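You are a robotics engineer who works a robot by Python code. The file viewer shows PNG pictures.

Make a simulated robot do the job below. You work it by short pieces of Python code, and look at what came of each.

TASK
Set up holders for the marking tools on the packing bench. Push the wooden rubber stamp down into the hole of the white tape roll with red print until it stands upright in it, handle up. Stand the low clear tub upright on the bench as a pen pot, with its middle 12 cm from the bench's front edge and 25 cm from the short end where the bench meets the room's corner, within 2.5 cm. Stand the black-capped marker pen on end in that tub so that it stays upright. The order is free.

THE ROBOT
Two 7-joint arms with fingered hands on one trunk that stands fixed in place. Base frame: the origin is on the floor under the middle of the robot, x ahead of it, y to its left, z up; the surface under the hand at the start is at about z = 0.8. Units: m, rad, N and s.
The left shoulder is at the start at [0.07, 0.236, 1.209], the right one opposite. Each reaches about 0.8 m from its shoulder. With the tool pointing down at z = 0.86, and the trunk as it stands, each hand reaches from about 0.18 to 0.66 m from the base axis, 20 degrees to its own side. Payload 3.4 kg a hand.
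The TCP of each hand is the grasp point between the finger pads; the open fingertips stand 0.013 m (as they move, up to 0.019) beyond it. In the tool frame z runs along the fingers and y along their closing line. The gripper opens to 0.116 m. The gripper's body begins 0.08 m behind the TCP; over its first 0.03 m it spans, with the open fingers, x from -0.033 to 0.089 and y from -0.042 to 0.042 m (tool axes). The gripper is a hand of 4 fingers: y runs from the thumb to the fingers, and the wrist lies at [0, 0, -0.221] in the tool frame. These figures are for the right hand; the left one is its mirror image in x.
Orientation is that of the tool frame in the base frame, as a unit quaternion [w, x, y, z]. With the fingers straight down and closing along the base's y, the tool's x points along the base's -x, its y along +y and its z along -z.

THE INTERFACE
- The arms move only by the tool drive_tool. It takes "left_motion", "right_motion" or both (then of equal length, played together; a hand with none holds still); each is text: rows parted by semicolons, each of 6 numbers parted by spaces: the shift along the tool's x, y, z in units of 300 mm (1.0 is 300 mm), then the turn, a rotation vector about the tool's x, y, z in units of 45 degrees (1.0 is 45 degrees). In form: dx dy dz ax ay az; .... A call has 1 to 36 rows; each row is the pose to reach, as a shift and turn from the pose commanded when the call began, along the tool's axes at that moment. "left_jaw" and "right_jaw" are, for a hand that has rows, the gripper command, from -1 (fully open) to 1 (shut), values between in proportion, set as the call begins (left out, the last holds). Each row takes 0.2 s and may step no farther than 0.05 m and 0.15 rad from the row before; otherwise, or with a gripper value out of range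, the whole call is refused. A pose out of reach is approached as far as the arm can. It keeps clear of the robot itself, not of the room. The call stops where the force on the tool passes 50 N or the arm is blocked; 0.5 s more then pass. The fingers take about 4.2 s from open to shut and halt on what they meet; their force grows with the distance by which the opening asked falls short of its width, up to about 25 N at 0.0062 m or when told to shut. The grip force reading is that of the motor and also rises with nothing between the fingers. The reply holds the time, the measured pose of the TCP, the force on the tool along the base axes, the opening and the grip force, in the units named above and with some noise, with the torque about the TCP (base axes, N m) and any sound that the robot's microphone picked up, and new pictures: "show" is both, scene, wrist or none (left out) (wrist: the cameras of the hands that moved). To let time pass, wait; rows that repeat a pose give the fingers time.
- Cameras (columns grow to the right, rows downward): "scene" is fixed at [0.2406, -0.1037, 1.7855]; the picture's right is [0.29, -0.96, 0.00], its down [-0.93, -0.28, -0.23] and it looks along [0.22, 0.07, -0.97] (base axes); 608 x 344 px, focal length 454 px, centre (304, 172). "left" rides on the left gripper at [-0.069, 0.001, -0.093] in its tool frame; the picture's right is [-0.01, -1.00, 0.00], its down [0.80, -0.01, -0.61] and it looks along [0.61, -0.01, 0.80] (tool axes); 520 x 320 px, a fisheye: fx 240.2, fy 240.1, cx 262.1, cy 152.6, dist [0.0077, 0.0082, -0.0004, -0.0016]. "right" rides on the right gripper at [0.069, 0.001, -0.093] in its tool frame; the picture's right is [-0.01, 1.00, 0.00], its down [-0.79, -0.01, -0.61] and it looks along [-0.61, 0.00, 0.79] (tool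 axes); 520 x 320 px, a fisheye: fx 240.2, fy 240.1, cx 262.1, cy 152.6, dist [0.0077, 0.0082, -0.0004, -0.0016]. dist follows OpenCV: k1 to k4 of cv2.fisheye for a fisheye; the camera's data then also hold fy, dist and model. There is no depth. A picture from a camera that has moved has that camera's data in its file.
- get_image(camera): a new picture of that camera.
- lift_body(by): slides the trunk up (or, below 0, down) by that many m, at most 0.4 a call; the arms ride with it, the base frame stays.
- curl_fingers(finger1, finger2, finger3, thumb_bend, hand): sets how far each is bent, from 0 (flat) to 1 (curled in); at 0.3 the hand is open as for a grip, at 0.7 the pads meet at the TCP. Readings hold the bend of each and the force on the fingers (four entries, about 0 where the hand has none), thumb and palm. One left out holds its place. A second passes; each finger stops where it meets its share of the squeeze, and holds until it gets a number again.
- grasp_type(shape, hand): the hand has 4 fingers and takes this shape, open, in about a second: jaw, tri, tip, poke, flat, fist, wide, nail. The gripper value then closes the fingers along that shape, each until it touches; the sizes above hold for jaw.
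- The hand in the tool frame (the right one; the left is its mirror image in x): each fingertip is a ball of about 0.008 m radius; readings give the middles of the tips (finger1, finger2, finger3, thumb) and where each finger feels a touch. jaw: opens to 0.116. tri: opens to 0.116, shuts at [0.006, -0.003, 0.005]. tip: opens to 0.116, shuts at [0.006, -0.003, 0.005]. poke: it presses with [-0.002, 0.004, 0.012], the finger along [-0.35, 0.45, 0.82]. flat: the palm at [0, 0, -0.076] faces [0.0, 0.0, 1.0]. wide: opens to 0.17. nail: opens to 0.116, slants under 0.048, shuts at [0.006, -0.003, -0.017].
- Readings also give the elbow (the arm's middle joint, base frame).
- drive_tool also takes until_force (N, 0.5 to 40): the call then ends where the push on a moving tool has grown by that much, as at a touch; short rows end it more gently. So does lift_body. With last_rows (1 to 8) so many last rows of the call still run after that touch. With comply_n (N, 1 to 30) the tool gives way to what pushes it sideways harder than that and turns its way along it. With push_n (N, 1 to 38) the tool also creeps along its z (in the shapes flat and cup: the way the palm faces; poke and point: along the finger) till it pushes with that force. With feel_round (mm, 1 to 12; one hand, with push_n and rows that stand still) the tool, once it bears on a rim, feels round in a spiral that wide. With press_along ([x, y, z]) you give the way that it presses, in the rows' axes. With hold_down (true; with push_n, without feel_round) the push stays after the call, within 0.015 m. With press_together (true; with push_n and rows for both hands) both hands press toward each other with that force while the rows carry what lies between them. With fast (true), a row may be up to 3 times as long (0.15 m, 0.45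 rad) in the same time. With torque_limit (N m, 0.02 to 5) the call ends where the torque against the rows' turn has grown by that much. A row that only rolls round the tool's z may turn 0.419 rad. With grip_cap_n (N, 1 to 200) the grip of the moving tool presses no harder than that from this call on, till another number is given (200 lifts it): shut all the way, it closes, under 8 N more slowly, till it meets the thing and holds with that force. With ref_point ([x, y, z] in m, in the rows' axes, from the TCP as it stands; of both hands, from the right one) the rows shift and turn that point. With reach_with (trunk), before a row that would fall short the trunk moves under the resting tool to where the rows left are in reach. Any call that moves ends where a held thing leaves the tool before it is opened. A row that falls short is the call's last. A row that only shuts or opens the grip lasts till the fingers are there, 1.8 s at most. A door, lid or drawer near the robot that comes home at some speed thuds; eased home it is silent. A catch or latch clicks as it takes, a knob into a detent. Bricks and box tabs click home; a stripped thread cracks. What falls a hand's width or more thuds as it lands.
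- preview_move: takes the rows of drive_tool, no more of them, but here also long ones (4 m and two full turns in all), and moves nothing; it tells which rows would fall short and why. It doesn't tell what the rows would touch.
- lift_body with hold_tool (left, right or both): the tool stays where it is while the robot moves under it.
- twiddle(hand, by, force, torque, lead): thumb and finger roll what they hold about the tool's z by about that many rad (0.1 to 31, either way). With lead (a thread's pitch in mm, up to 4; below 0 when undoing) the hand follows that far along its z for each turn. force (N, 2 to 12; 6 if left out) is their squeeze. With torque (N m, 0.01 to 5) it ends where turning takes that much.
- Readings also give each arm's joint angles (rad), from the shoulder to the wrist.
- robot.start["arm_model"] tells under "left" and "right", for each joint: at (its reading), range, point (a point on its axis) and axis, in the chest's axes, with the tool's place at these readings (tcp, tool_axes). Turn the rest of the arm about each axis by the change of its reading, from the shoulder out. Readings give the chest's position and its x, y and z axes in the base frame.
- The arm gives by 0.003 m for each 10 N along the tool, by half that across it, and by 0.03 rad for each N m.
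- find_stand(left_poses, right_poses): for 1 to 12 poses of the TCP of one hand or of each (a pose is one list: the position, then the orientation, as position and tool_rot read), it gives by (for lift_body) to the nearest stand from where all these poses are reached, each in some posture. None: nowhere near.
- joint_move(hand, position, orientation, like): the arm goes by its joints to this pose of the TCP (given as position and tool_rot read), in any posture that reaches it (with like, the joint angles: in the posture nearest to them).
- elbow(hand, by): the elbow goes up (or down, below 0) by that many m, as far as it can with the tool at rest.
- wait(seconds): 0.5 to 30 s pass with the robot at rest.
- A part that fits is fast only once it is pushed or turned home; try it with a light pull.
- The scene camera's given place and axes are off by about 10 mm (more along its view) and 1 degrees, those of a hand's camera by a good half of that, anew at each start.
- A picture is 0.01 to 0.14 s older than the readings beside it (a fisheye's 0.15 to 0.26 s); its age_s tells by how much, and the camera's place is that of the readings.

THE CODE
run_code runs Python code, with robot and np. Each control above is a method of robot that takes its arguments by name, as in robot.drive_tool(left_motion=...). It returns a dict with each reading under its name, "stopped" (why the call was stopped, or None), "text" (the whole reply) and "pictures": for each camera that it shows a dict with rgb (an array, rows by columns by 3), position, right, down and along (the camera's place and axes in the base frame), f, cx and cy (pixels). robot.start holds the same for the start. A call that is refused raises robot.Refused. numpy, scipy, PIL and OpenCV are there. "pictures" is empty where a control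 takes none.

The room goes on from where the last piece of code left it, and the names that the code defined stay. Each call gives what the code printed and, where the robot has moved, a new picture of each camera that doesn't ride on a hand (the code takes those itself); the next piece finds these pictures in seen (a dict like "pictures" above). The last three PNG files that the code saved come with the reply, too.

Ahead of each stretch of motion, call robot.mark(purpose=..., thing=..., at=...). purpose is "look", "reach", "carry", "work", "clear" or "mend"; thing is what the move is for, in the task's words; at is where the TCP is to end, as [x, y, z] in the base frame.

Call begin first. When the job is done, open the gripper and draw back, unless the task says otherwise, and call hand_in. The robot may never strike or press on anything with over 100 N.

Request:
begin()

```text
The code runs in /workdir/runs/start0.
time_s: 0.0
left_position: [0.5749, 0.065, 1.0895]
left_tool_rot: [-0.001, 0.0, 1.0, 0.002]
left_force: [-0.1, 0.0, -0.3]
left_ft_torque: [-0.01, 0.02, -0.01]
left_opening: 0.1159
left_grasp_force: 0.0
left_shape: jaw
left_bend: [0.3, 0.3, 0.3, 0.3]
left_finger forces: [0.1, 0.0, 0.0, 0.0, 0.0, 0.0]
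left_fingertips: [[-0.0192, 0.0657, 0.0046], [0.0191, 0.066, 0.0054], [0.0191, -0.0667, 0.0053], [-0.0192, -0.0658, 0.0047]]
left_joint angles: [1.745, 0.183, -1.508, 0.956, -1.485, 1.745, -0.785]
left_elbow: [0.3407, 0.2575, 1.2582]
right_position: [0.4271, -0.3299, 1.0394]
right_tool_rot: [0.0, 0.0, 1.0, 0.001]
right_force: [-0.4, 0.5, 0.6]
right_ft_torque: [0.0, -0.02, 0.01]
right_opening: 0.116
right_grasp_force: 0.2
right_shape: jaw
right_bend: [0.3, 0.3, 0.3, 0.3]
right_finger forces: [0.1, 0.0, 0.0, 0.0, 0.0, 0.0]
right_fingertips: [[0.0193, 0.0652, 0.0049], [-0.0192, 0.0657, 0.0049], [-0.0188, -0.0664, 0.0047], [0.0185, -0.0651, 0.0056]]
right_joint angles: [0.848, 1.112, -0.539, 1.96, -1.731, 2.009, 2.222]
right_elbow: [0.1874, -0.4743, 1.1378]
trunk travel left (down, up): [-0.716, 0.224]
chest position: [0.0031, -0.0013, 1.2074]
chest axes: [[1.0, 0.0, -0.003], [0.0, 1.0, 0.0011], [0.003, -0.0011, 1.0]]
at 0 s; pictures: scene
```

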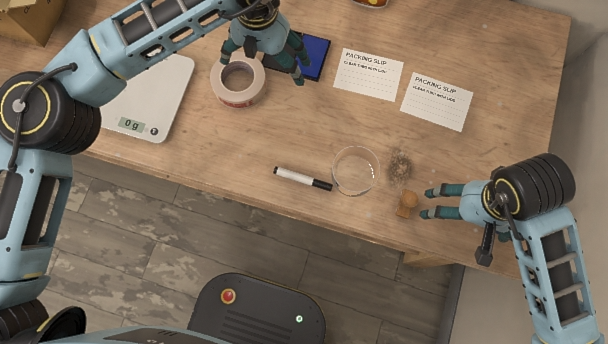

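```python
from PIL import Image
import cv2
print(robot.start.keys())
def save(p,name,scale=3,crop=None):
    im=Image.fromarray(np.asarray(p['rgb']).astype(np.uint8))
    if crop: im=im.crop(crop)
    im=im.resize((int(im.width*scale),int(im.height*scale)),Image.LANCZOS)
    im.save(name)
P={}
for c in ['scene','left','right']:
    r=robot.get_image(camera=c)
    P[c]=r['pictures'][c]
    print({k:v for k,v in P[c].items() if k!='rgb'})
    save(P[c],c+'.png',3)
print(robot.start['arm_model'])
```

```text
dict_keys(['stopped', 'text', 'time_s', 'left_position', 'left_tool_rot', 'left_force', 'left_ft_torque', 'left_opening', 'left_grasp_force', 'left_shape', 'left_bend', 'left_finger forces', 'left_fingertips', 'left_joint angles', 'left_elbow', 'right_position', 'right_tool_rot', 'right_force', 'right_ft_torque', 'right_opening', 'right_grasp_force', 'right_shape', 'right_bend', 'right_finger forces', 'right_fingertips', 'right_joint angles', 'right_elbow', 'trunk travel left (down, up)', 'chest position', 'chest axes', 'pictures', 'arm_model'])
{'position': array([ 0.2406, -0.1037,  1.7855]), 'right': array([ 0.2879, -0.9577,  0.    ]), 'down': array([-0.9313, -0.28  , -0.2331]), 'along': array([ 0.2232,  0.0671, -0.9725]), 'f': 454.0, 'cx': 304.0, 'cy': 172.0, 'age_s': 0.032}
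{'position': array([0.6444, 0.0662, 1.1829]), 'right': array([ 0.0077, -1.    , -0.0013]), 'down': array([-0.794 , -0.0069,  0.6078]), 'along': array([-0.6078, -0.0036, -0.7941]), 'f': 240.2, 'cx': 262.1, 'cy': 152.6, 'fy': 240.1, 'dist': array([ 0.0077,  0.0082, -0.0004, -0.0016]), 'model': 'fisheye', 'age_s': 0.226}
{'position': array([ 0.3586, -0.3299,  1.1331]), 'right': array([0.0099, 1.    , 0.0021]), 'down': array([ 0.7953, -0.0092,  0.6061]), 'along': array([ 0.6061, -0.0043, -0.7954]), 'f': 240.2, 'cx': 262.1, 'cy': 152.6, 'fy': 240.1, 'dist': array([ 0.0077,  0.0082, -0.0004, -0.0016]), 'model': 'fisheye', 'age_s': 0.203}
{'left': {'at': [1.74446, 0.18378, -1.50727, 0.95661, -1.4858, 1.74515, -0.7847], 'range': [[-1.15192, 2.96706], [-0.40143, 2.56563], [-2.56563, 2.56563], [0.03491, 2.51327], [-2.86234, 2.86234], [-2.00713, 2.00713], [-3.00197, 3.00197]], 'point': [[0.0663, 0.1706, 0.0001], [0.0663, 0.2375, 0.0], [0.1457, 0.2525, 0.0142], [0.3359, 0.2594, 0.05], [0.4233, 0.2122, 0.0697], [0.5668, 0.0685, 0.1064], [0.5671, 0.0684, 0.0514]], 'axis': [[0.0, -1.0, 0.0011], [-0.1758, 0.0011, 0.9844], [-0.9678, -0.1829, -0.1727], [0.1869, -0.0634, -0.9803], [-0.6954, 0.6964, -0.1776], [0.7073, 0.7069, 0.0025], [-0.0047, 0.0012, 1.0]], 'slides': [False, False, False, False, False, False, False], 'tcp': [0.5678, 0.0682, -0.1151], 'tool_axes': [[-1.0, -0.0005, -0.0047], [-0.0005, 1.0, -0.0012], [0.0047, -0.0012, -1.0]]}, 'right': {'at': [0.84771, 1.11247, -0.53878, 1.95948, -1.73067, 2.008, 2.2225], 'range': [[-1.15192, 2.96706], [-0.40143, 2.56563], [-2.56563, 2.56563], [0.03491, 2.51327], [-2.86234, 2.86234], [-2.00713, 2.00713], [-3.00197, 3.00197]], 'point': [[0.0663, -0.1678, 0.0005], [0.0663, -0.2347, 0.0006], [0.0936, -0.3083, -0.0233], [0.1834, -0.4736, -0.0692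], [0.2719, -0.4414, -0.0318], [0.42, -0.3278, 0.0562], [0.4203, -0.3279, 0.0012]], 'axis': [[0.0, -1.0, 0.0011], [-0.6595, -0.0008, -0.7517], [0.3325, -0.8972, -0.2907], [-0.2403, -0.3787, 0.8938], [0.7179, 0.5505, 0.4262], [-0.6068, 0.7948, -0.0045], [0.0052, -0.0018, -1.0]], 'slides': [False, False, False, False, False, False, False], 'tcp': [0.4212, -0.3282, -0.1652], 'tool_axes': [[-1.0, -0.0004, -0.0052], [-0.0004, 1.0, -0.0018], [0.0052, -0.0018, -1.0]]}}
at 0 s; pictures: scene.png, left.png, right.png
```

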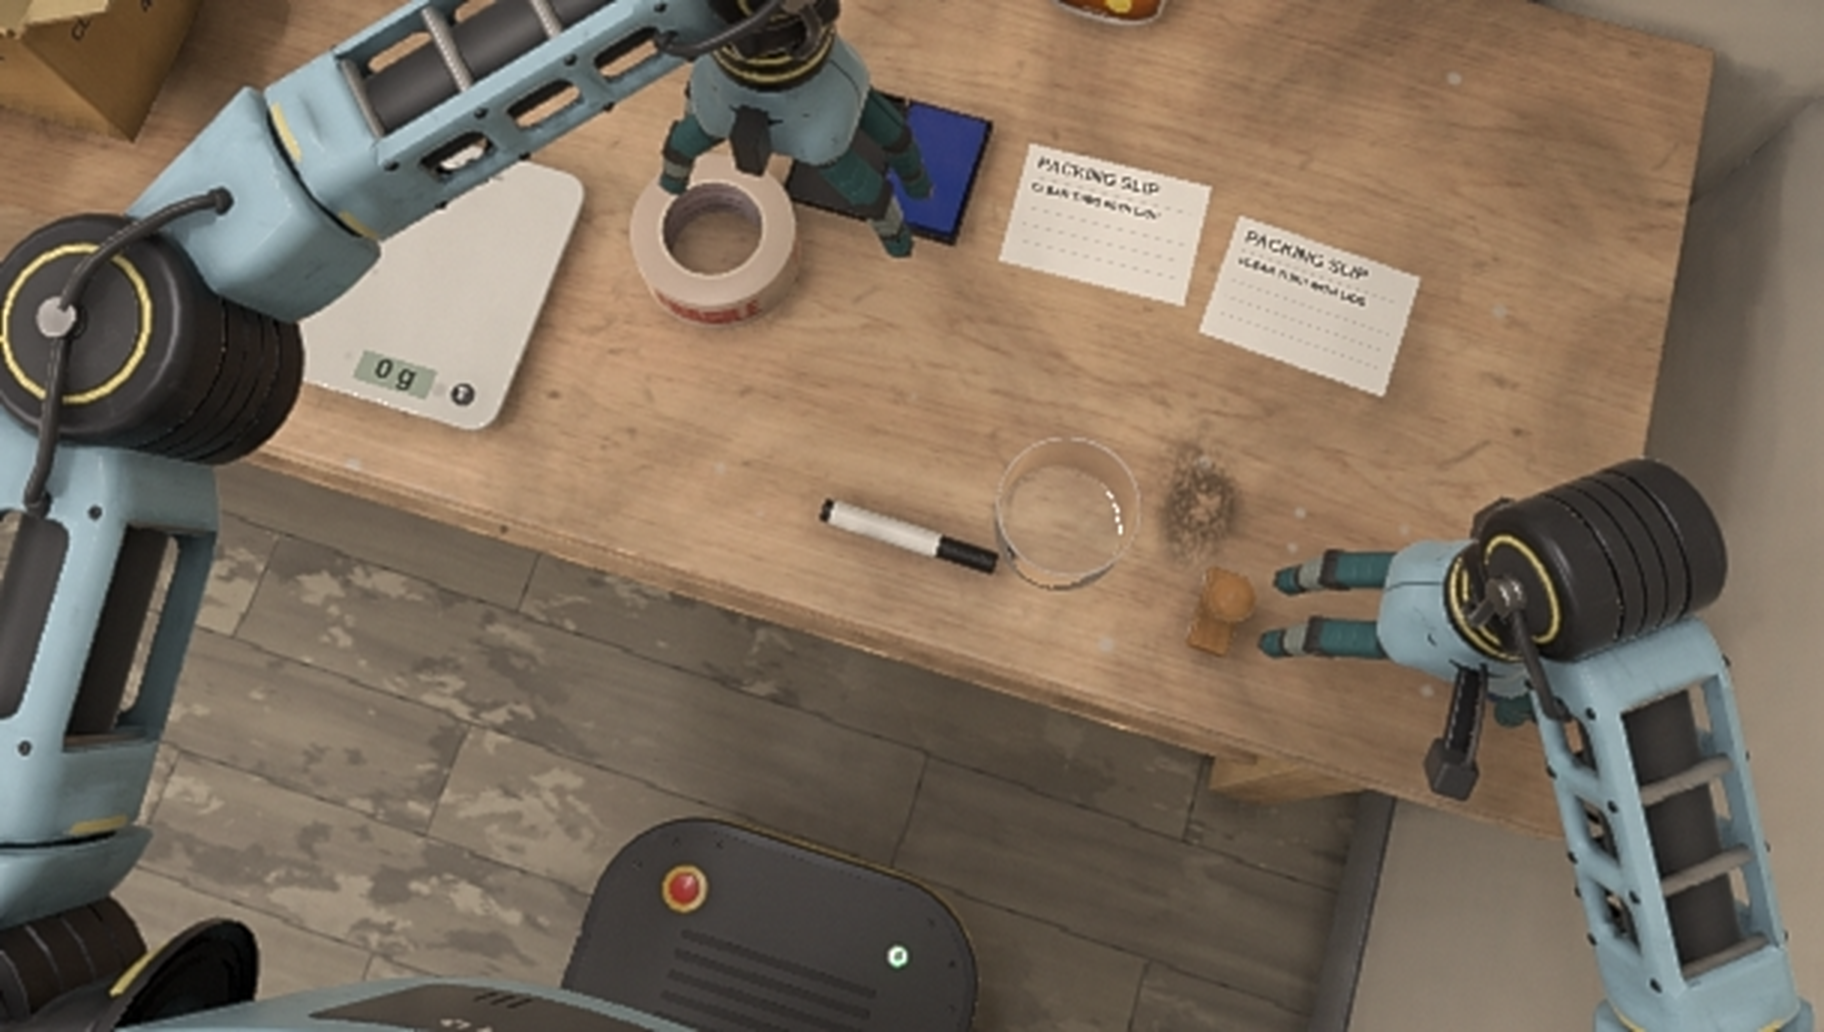

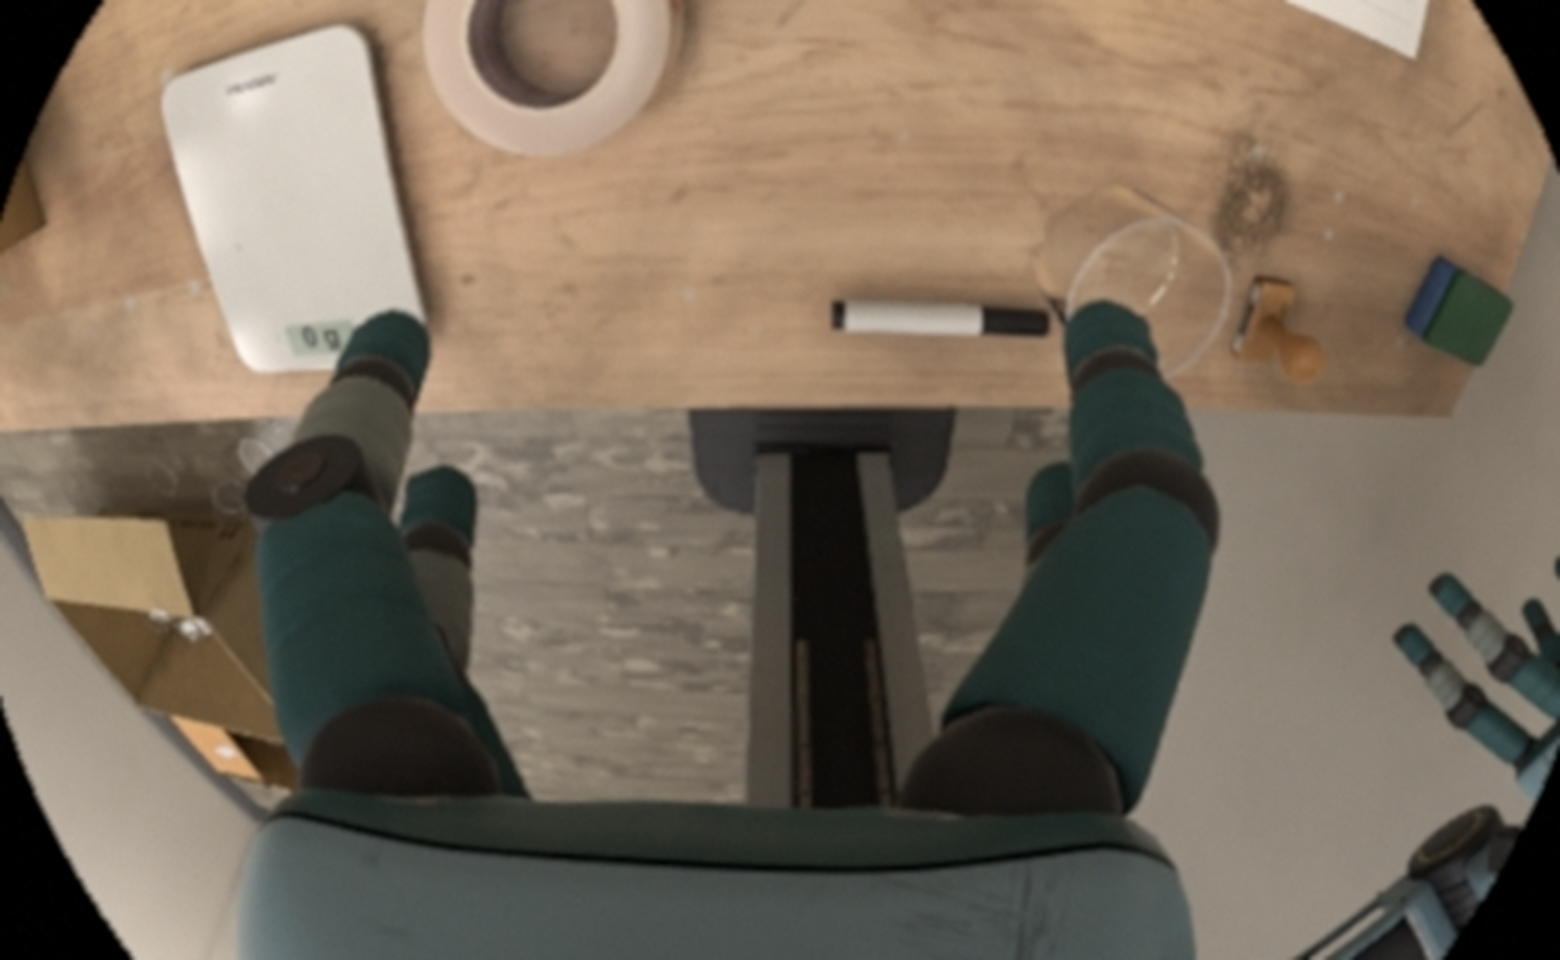

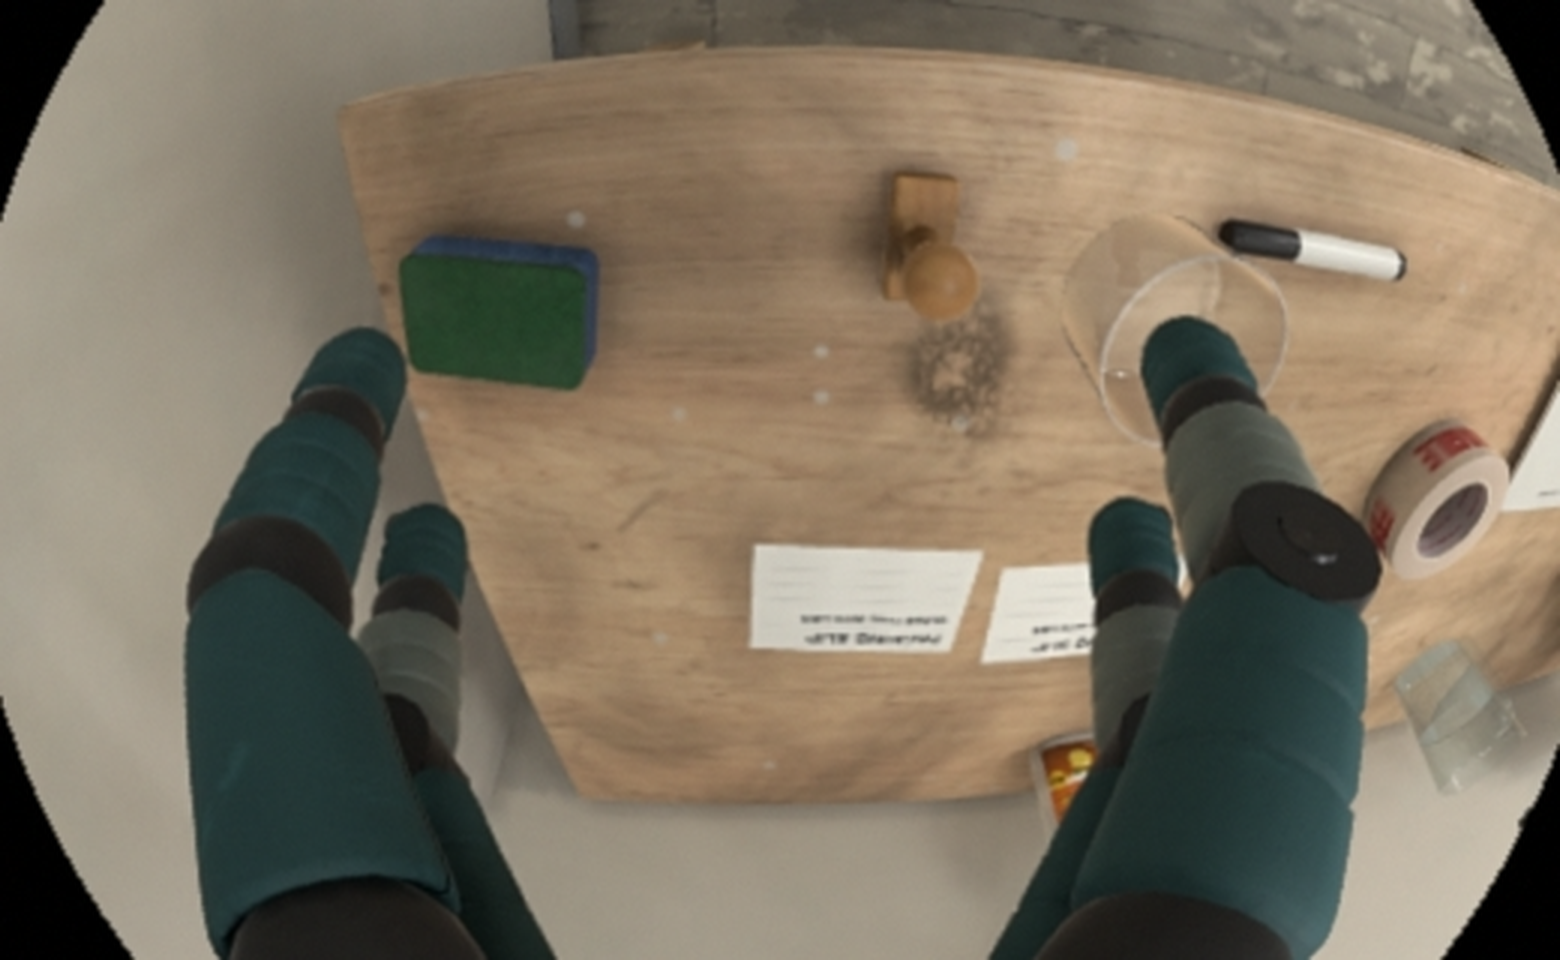

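```python
def grab(c,n=8):
    ps=[robot.get_image(camera=c)['pictures'][c] for i in range(n)]
    p=dict(ps[-1]); p['rgb']=np.mean([np.asarray(q['rgb']).astype(float) for q in ps],0)
    for k in ['position','right','down','along']:
        p[k]=np.mean([q[k] for q in ps],0)
    return p
def ray(p,u,v):
    if p.get('model')=='fisheye':
        K=np.array([[p['f'],0,p['cx']],[0,p['fy'],p['cy']],[0,0,1.]])
        x=(u-p['cx'])/p['f']; y=(v-p['cy'])/p['fy']; td=np.hypot(x,y); k=p['dist']; t=td
        for i in range(20):
            t=td/(1+k[0]*t**2+k[1]*t**4+k[2]*t**6+k[3]*t**8)
        s=np.sin(t)/max(td,1e-9)
        d=x*s*np.array(p['right'])+y*s*np.array(p['down'])+np.cos(t)*np.array(p['along'])
    else:
        d=(u-p['cx'])/p['f']*np.array(p['right'])+(v-p['cy'])/p['f']*np.array(p['down'])+np.array(p['along'])
    return np.array(p['position']),d/np.linalg.norm(d)
def bp(p,u,v,z):
    o,d=ray(p,u,v); return o+d*(z-o[2])/d[2]
def proj(p,X):
    d=np.array(X)-p['position']; x,y,z=d@p['right'],d@p['down'],d@p['along']
    if p.get('model')=='fisheye':
        r=np.hypot(x,y); t=np.arctan2(r,z); k=p['dist']
        td=t*(1+k[0]*t**2+k[1]*t**4+k[2]*t**6+k[3]*t**8)
        return np.stack([p['cx']+p['f']*td*x/r,p['cy']+p['fy']*td*y/r],-1)
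    return np.stack([p['cx']+p['f']*x/z,p['cy']+p['f']*y/z],-1)
def tri(obs):
    A=np.zeros((3,3));b=np.zeros(3);rs=[]
    for p,u,v in obs:
        o,d=ray(p,u,v);M=np.eye(3)-np.outer(d,d);A+=M;b+=M@o;rs.append((o,M))
    X=np.linalg.solve(A,b)
    return X,[float(np.linalg.norm(M@(X-o))) for o,M in rs]
from PIL import ImageDraw
def zoom(p,name,crop,scale=10,grid=10,gain=1.0,curves=None):
    a=np.asarray(p['rgb']).astype(float)[crop[1]:crop[3],crop[0]:crop[2]]
    m=a.mean((0,1)); a=np.clip((a-m)*gain+m,0,255)
    im=Image.fromarray(a.astype(np.uint8)); im=im.resize((im.width*scale,im.height*scale),Image.BICUBIC)
    d=ImageDraw.Draw(im)
    if grid:
        for u in range((crop[0]//grid+1)*grid,crop[2],grid):
            x=(u-crop[0]+.5)*scale; d.line([x,0,x,8],fill='yellow'); d.text((x-8,10),str(u),fill='yellow')
            for v in range((crop[1]//grid+1)*grid,crop[3],grid):
                y=(v-crop[1]+.5)*scale; d.ellipse([x-1,y-1,x+1,y+1],fill='cyan')
        for v in range((crop[1]//grid+1)*grid,crop[3],grid):
            y=(v-crop[1]+.5)*scale; d.line([0,y,8,y],fill='yellow'); d.text((10,y-5),str(v),fill='yellow')
    for c in (curves or []):
        uv=proj(p,np.array(c)); pts=[((u-crop[0]+.5)*scale,(v-crop[1]+.5)*scale) for u,v in uv]
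        d.line(pts,fill='red',width=1)
    im.save(name)
np.set_printoptions(precision=4,suppress=True)
P0={c:grab(c) for c in ['scene','left','right']}
zoom(P0['scene'],'a.png',(265,130,435,230),9,gain=1.5)
zoom(P0['right'],'b.png',(280,40,480,165),8,gain=1.5)
zoom(P0['left'],'c.png',(270,40,470,150),8,gain=1.5)
```

```text
at 0 s; pictures: a.png, b.png, c.png
```

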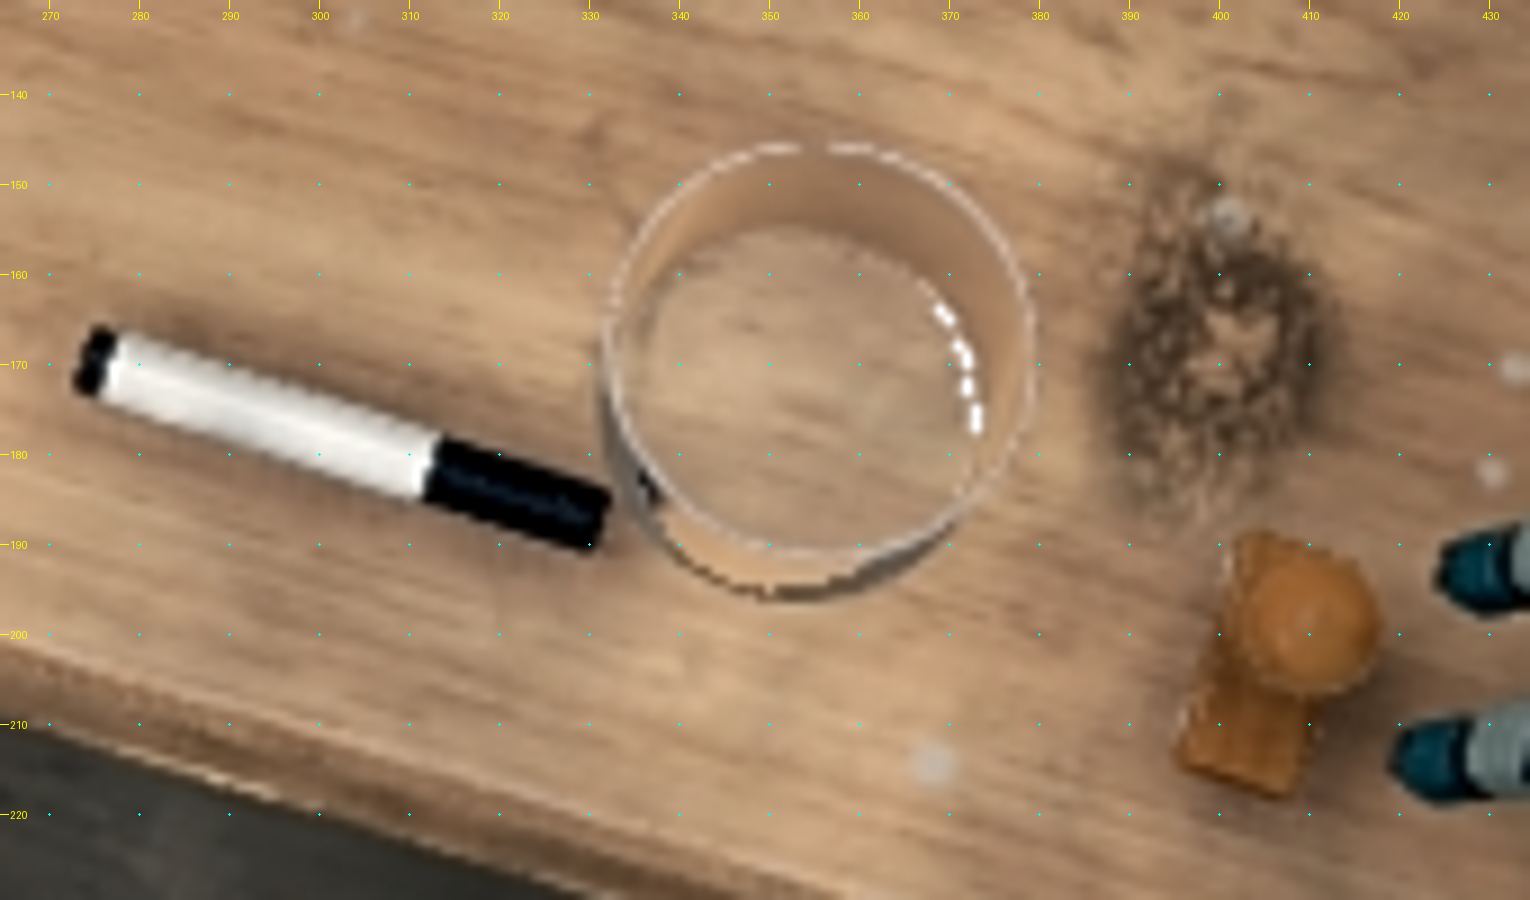

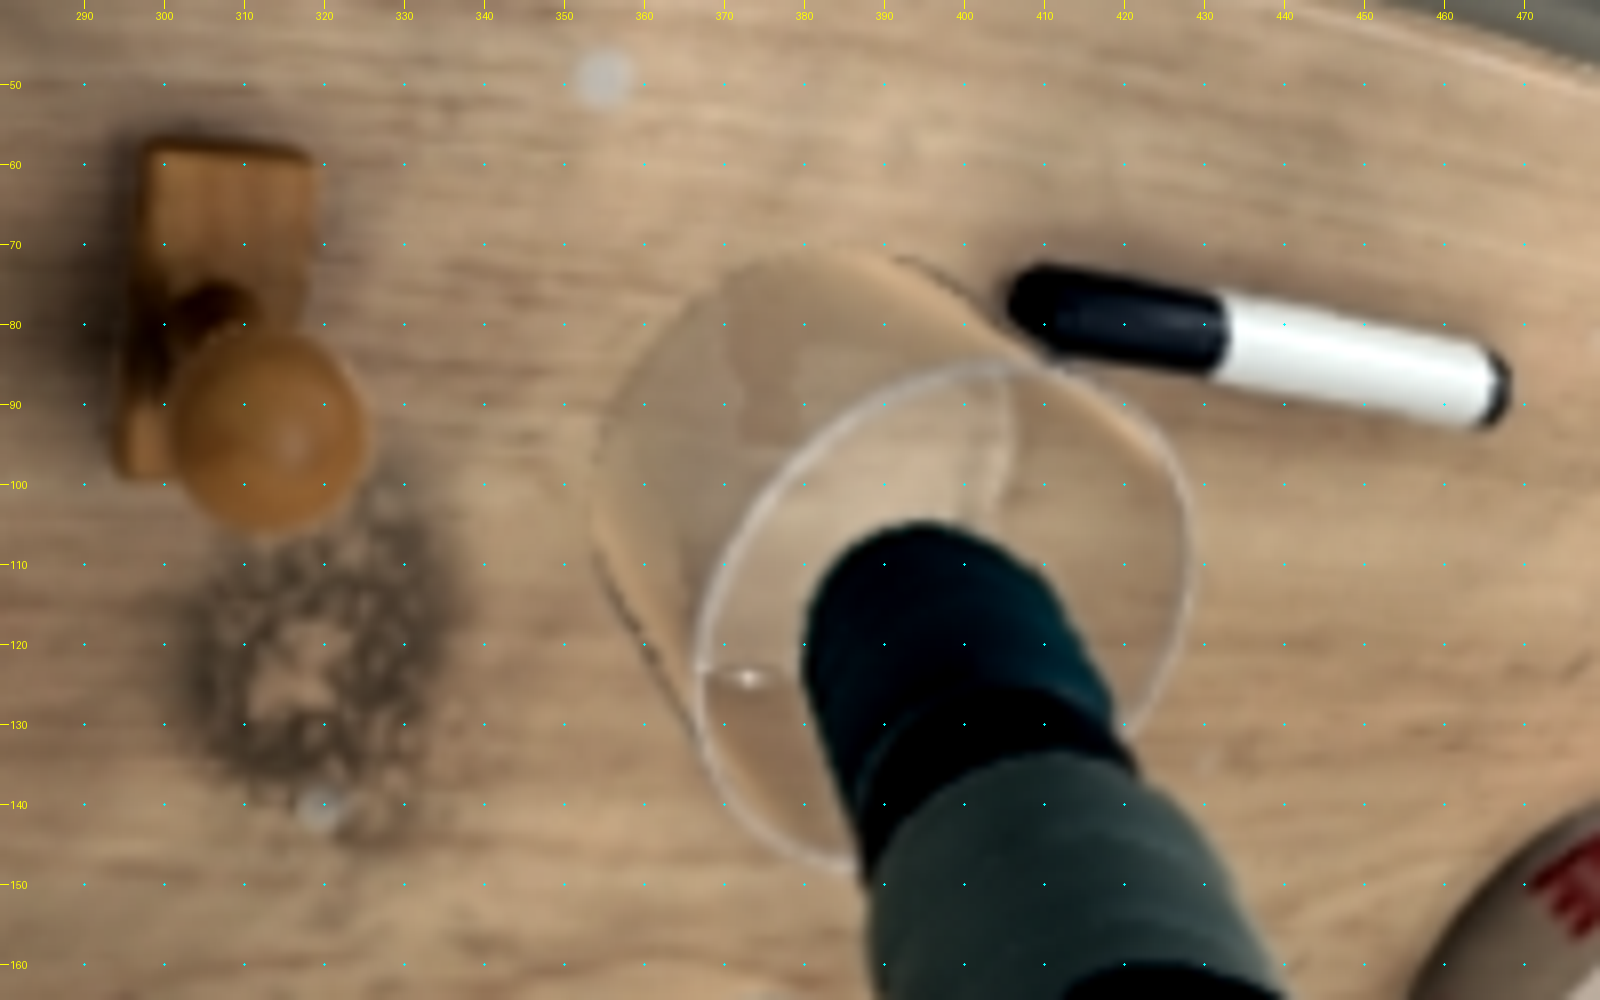

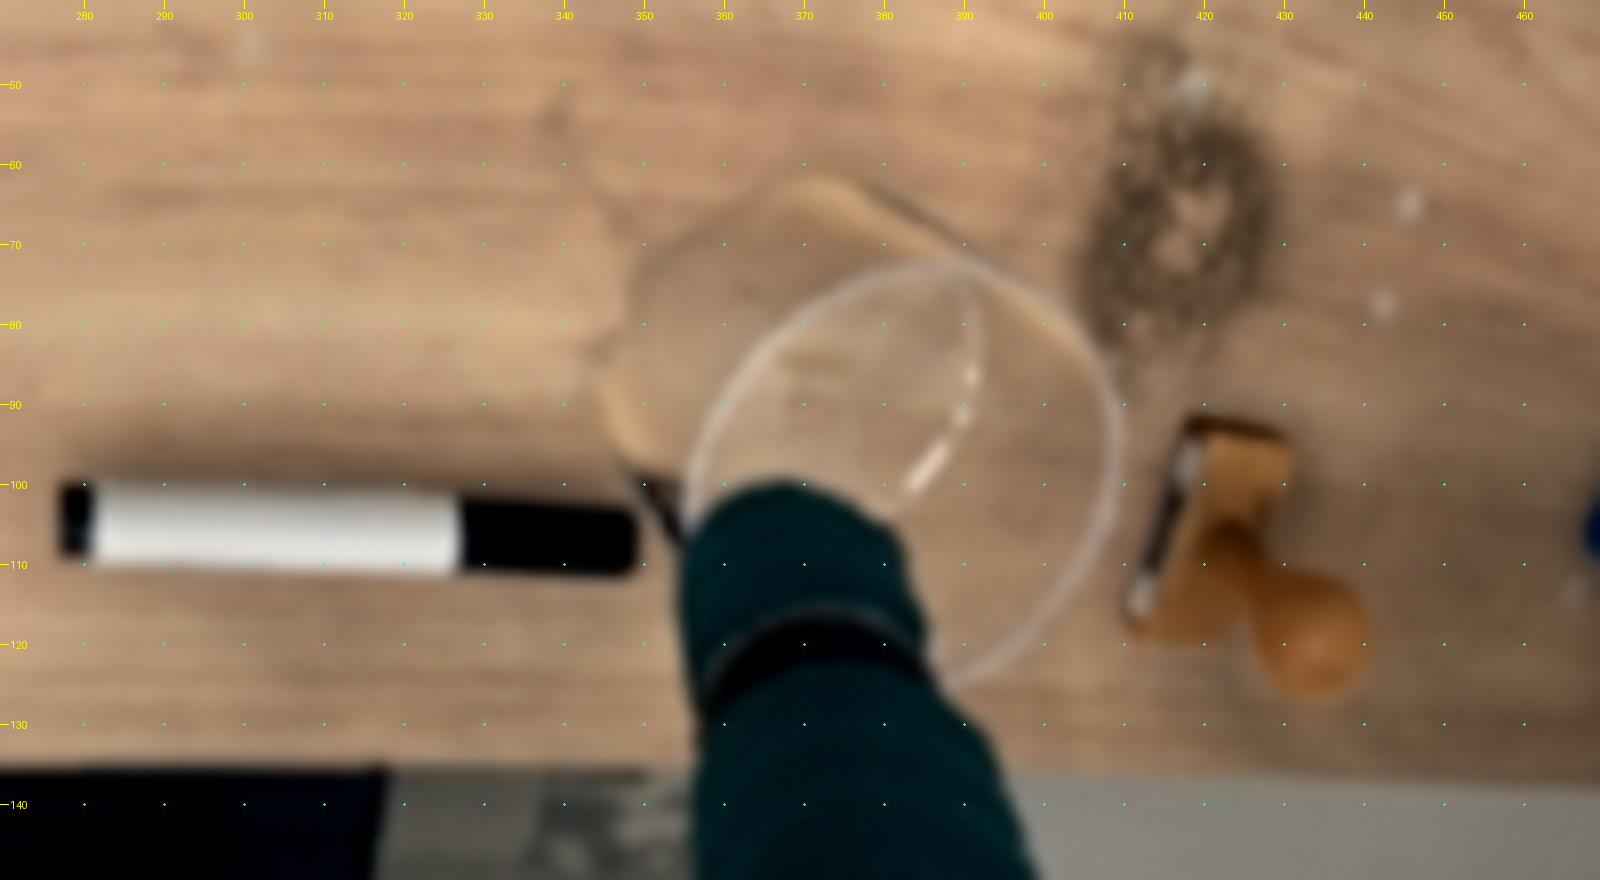

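```python
S,L,R_=P0['scene'],P0['left'],P0['right']
pts={'A':[(S,400.7,153.5),(R_,319.5,140.5),(L,418.5,50.7)],
'B':[(S,433,170.5),(R_,273.7,132),(L,445.7,65)],
'C':[(S,430.3,182),(R_,273.7,117),(L,442.3,77.5)],
'D':[(S,368.3,214.3),(R_,355,49.3)],
'knob':[(S,409.8,199),(R_,313,93.7),(L,433.5,119)],
'capb':[(S,312.3,181.5),(R_,430.5,81.3),(L,326,106.3)],
}
for k,o in pts.items(): print(k,tri(o),[bp(p,u,v,0.8) for p,u,v in o])
zoom(S,'a.png',(190,20,350,125),9,gain=1.3)
zoom(L,'b.png',(120,0,320,110),8,gain=1.3)
zoom(R_,'c.png',(100,0,360,280),5,gain=1.3,grid=20)
```

```text
A (array([ 0.5823, -0.2298,  0.7886]), [0.008481096744932136, 0.010918947407503434, 0.007177463062122831]) [array([ 0.5706, -0.2321,  0.8   ]), array([ 0.5875, -0.2332,  0.8   ]), array([ 0.5829, -0.2129,  0.8   ])]
B (array([ 0.5656, -0.3103,  0.786 ]), [0.00858828328365897, 0.01142683443955619, 0.007066353491442879]) [array([ 0.553 , -0.3107,  0.8   ]), array([ 0.5701, -0.3122,  0.8   ]), array([ 0.5673, -0.2881,  0.8   ])]
C (array([ 0.5377, -0.3109,  0.7851]), [0.008235843928348769, 0.011013079368590317, 0.006510089408578274]) [array([ 0.5257, -0.3108,  0.8   ]), array([ 0.542 , -0.3127,  0.8   ]), array([ 0.5406, -0.2887,  0.8   ])]
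D (array([ 0.4216, -0.1977,  0.8023]), [0.005628746040167162, 0.005628746040167181]) [array([ 0.4163, -0.1975,  0.8   ]), array([ 0.4278, -0.1967,  0.8   ])]
knob (array([ 0.4708, -0.2647,  0.8471]), [0.007446904040397551, 0.00940258190606798, 0.0052037150179266925]) [array([ 0.4753, -0.2763,  0.8   ]), array([ 0.5012, -0.2536,  0.8   ]), array([ 0.4456, -0.3037,  0.8   ])]
capb (array([ 0.4571, -0.0535,  0.8034]), [0.008843792940325664, 0.006359863591065865, 0.004555406969292366]) [array([ 0.4513, -0.0596,  0.8   ]), array([ 0.4641, -0.0456,  0.8   ]), array([ 0.4576, -0.05  ,  0.8   ])]
at 0 s; pictures: a.png, b.png, c.png
```

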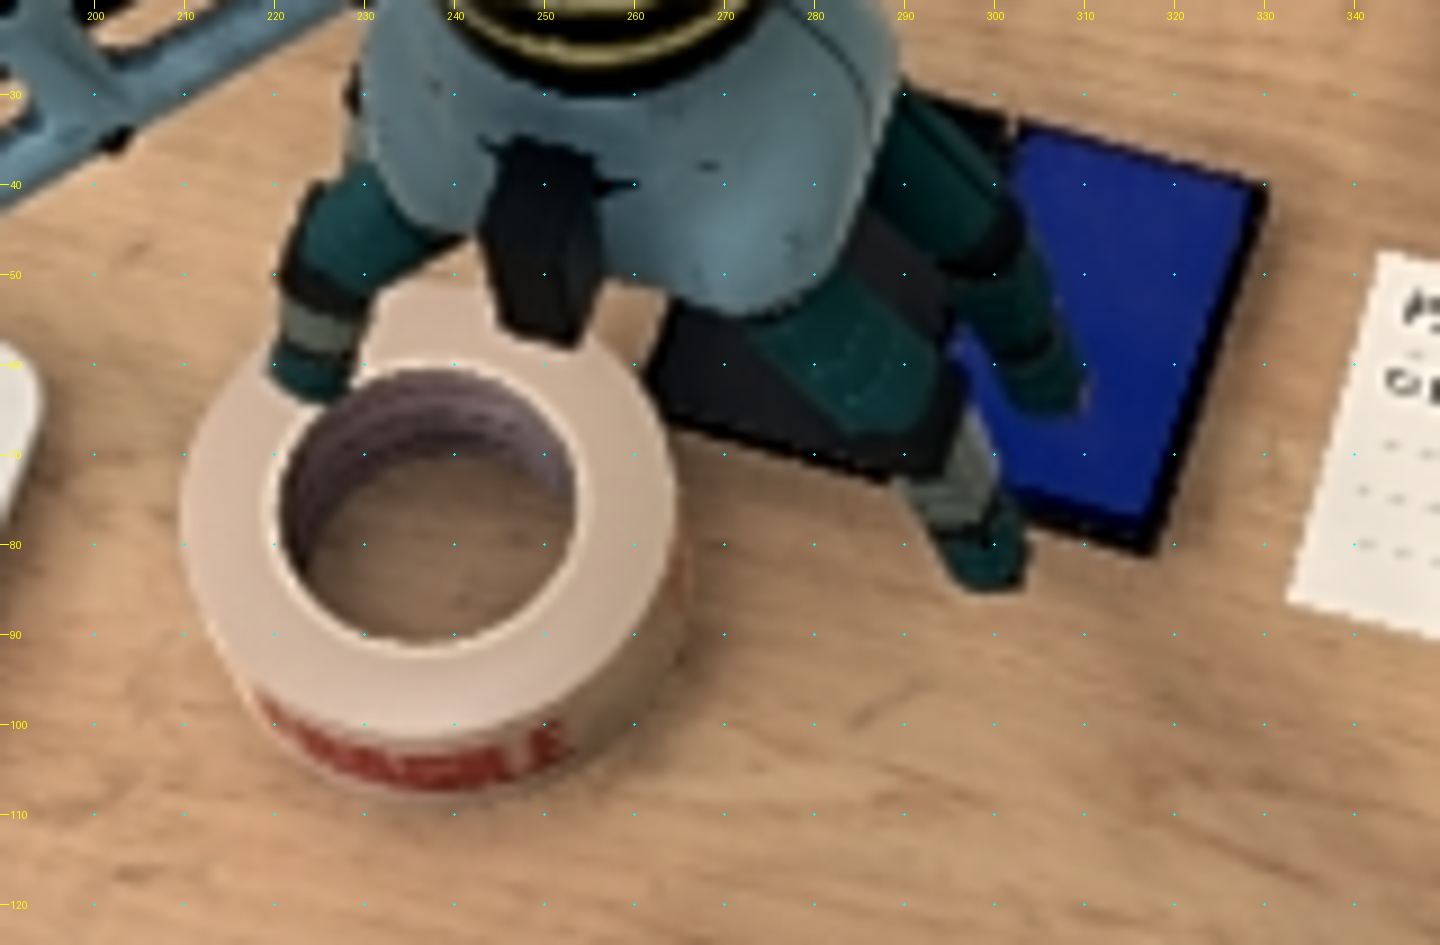

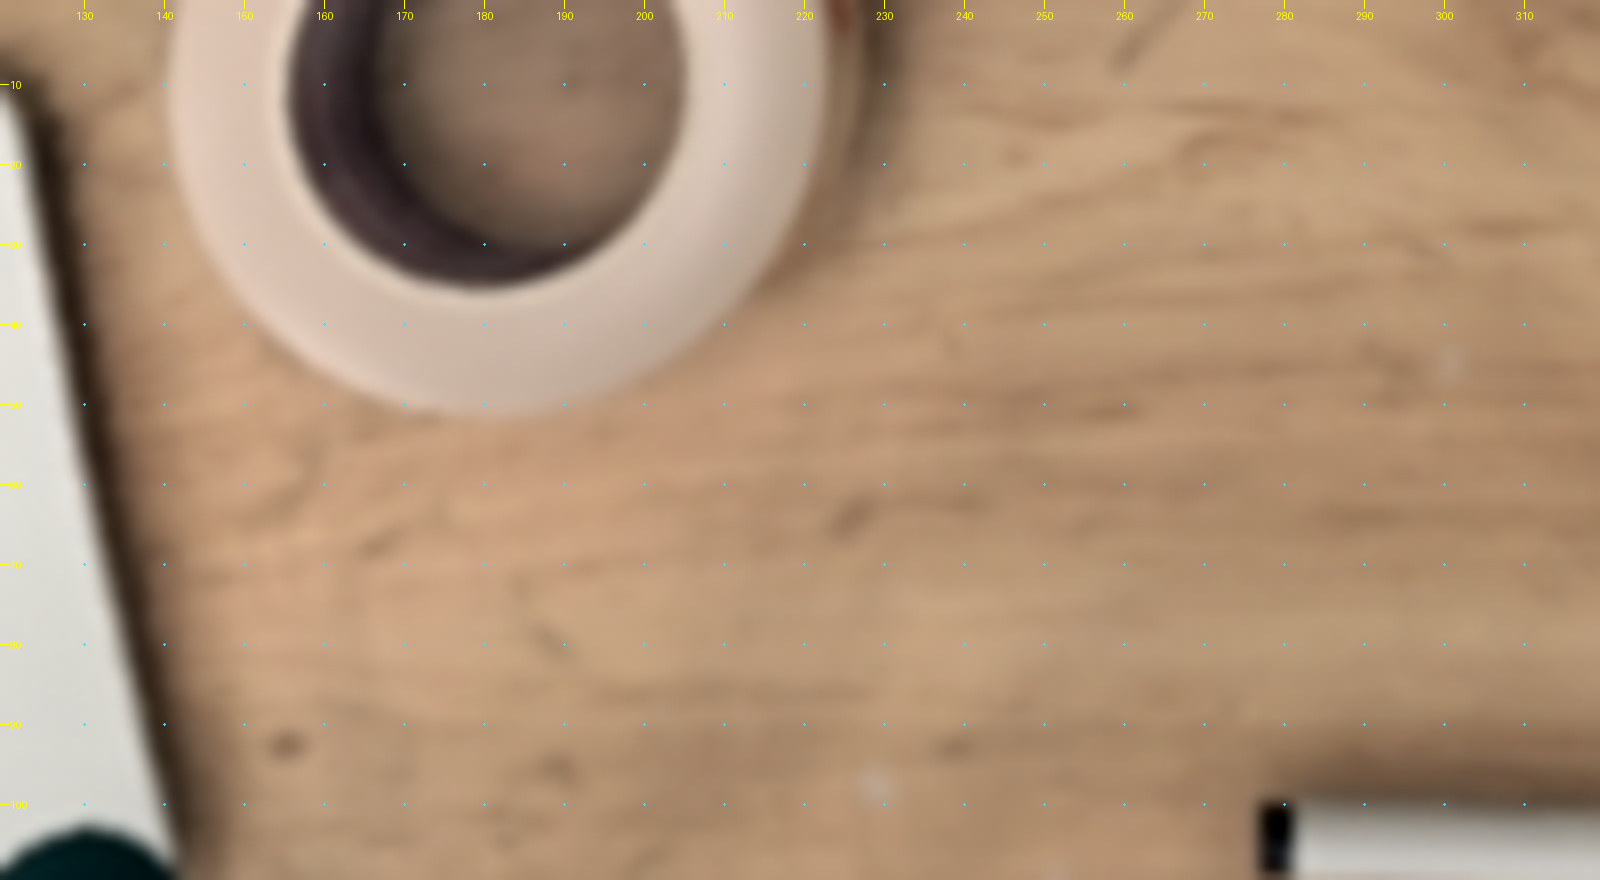

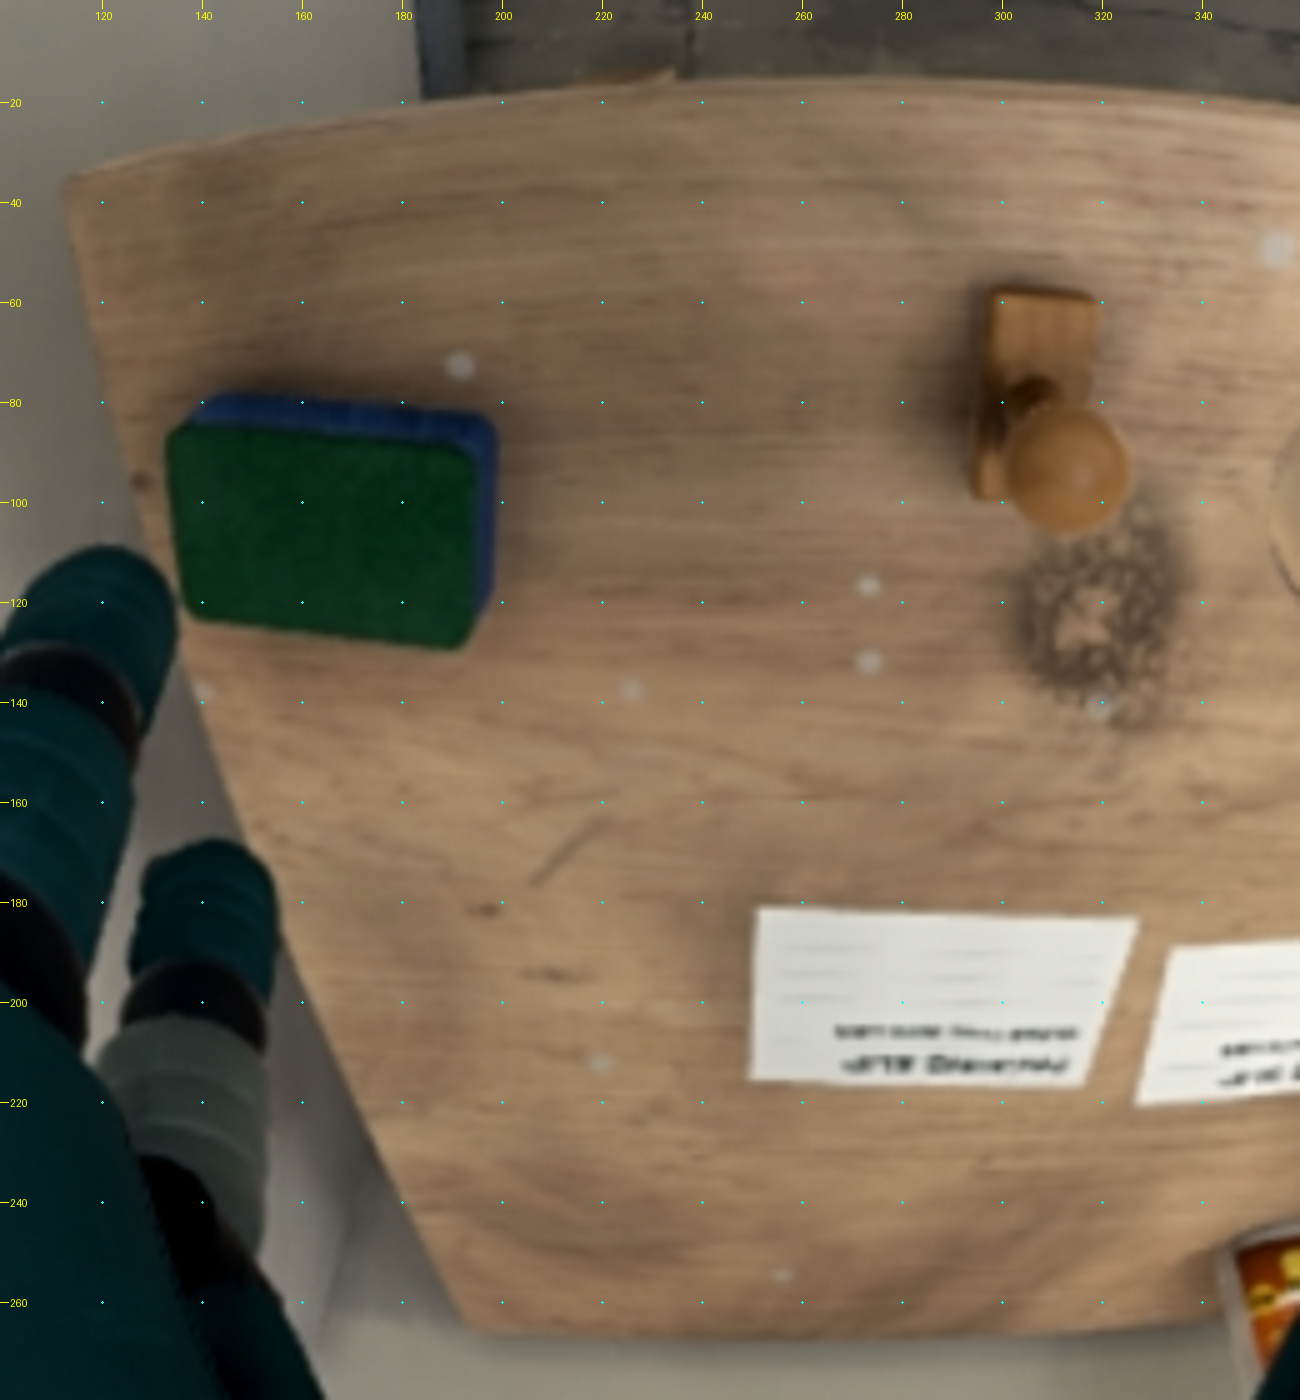

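```python
from scipy.spatial.transform import Rotation as Rot
def q2R(q): return Rot.from_quat([q[1],q[2],q[3],q[0]]).as_matrix()
def R2q(R):
    q=Rot.from_matrix(R).as_quat(); return [q[3],q[0],q[1],q[2]]
st=robot.start
def tips(r,h): return np.array(r[h+'_position'])+np.array(r[h+'_fingertips'])@q2R(r[h+'_tool_rot']).T
def sph(p,c,r):
    d=np.array(c)-p['position'];d/=np.linalg.norm(d);a=np.cross(d,[0.3,0.5,0.1]);a/=np.linalg.norm(a);b=np.cross(d,a)
    t=np.linspace(0,2*np.pi,50)[:,None];return c+r*(a*np.cos(t)+b*np.sin(t))
def circ(c,r):
    t=np.linspace(0,2*np.pi,70);return np.array(c)+r*np.stack([np.cos(t),np.sin(t),0*t],1)
zoom(S,'a.png',(200,0,600,300),4,grid=20,curves=[sph(S,t,0.008) for h in ['left','right'] for t in tips(st,h)])
zoom(L,'b.png',(100,0,520,250),4,grid=20,curves=[sph(L,t,0.008) for h in ['left','right'] for t in tips(st,h)])
zoom(R_,'c.png',(80,0,520,280),4,grid=20,curves=[sph(R_,t,0.008) for h in ['right'] for t in tips(st,h)])
print(robot.get_image(camera='right').keys())
```

```text
dict_keys(['stopped', 'text', 'taken', 'pictures'])
at 0 s; pictures: a.png, b.png, c.png
```

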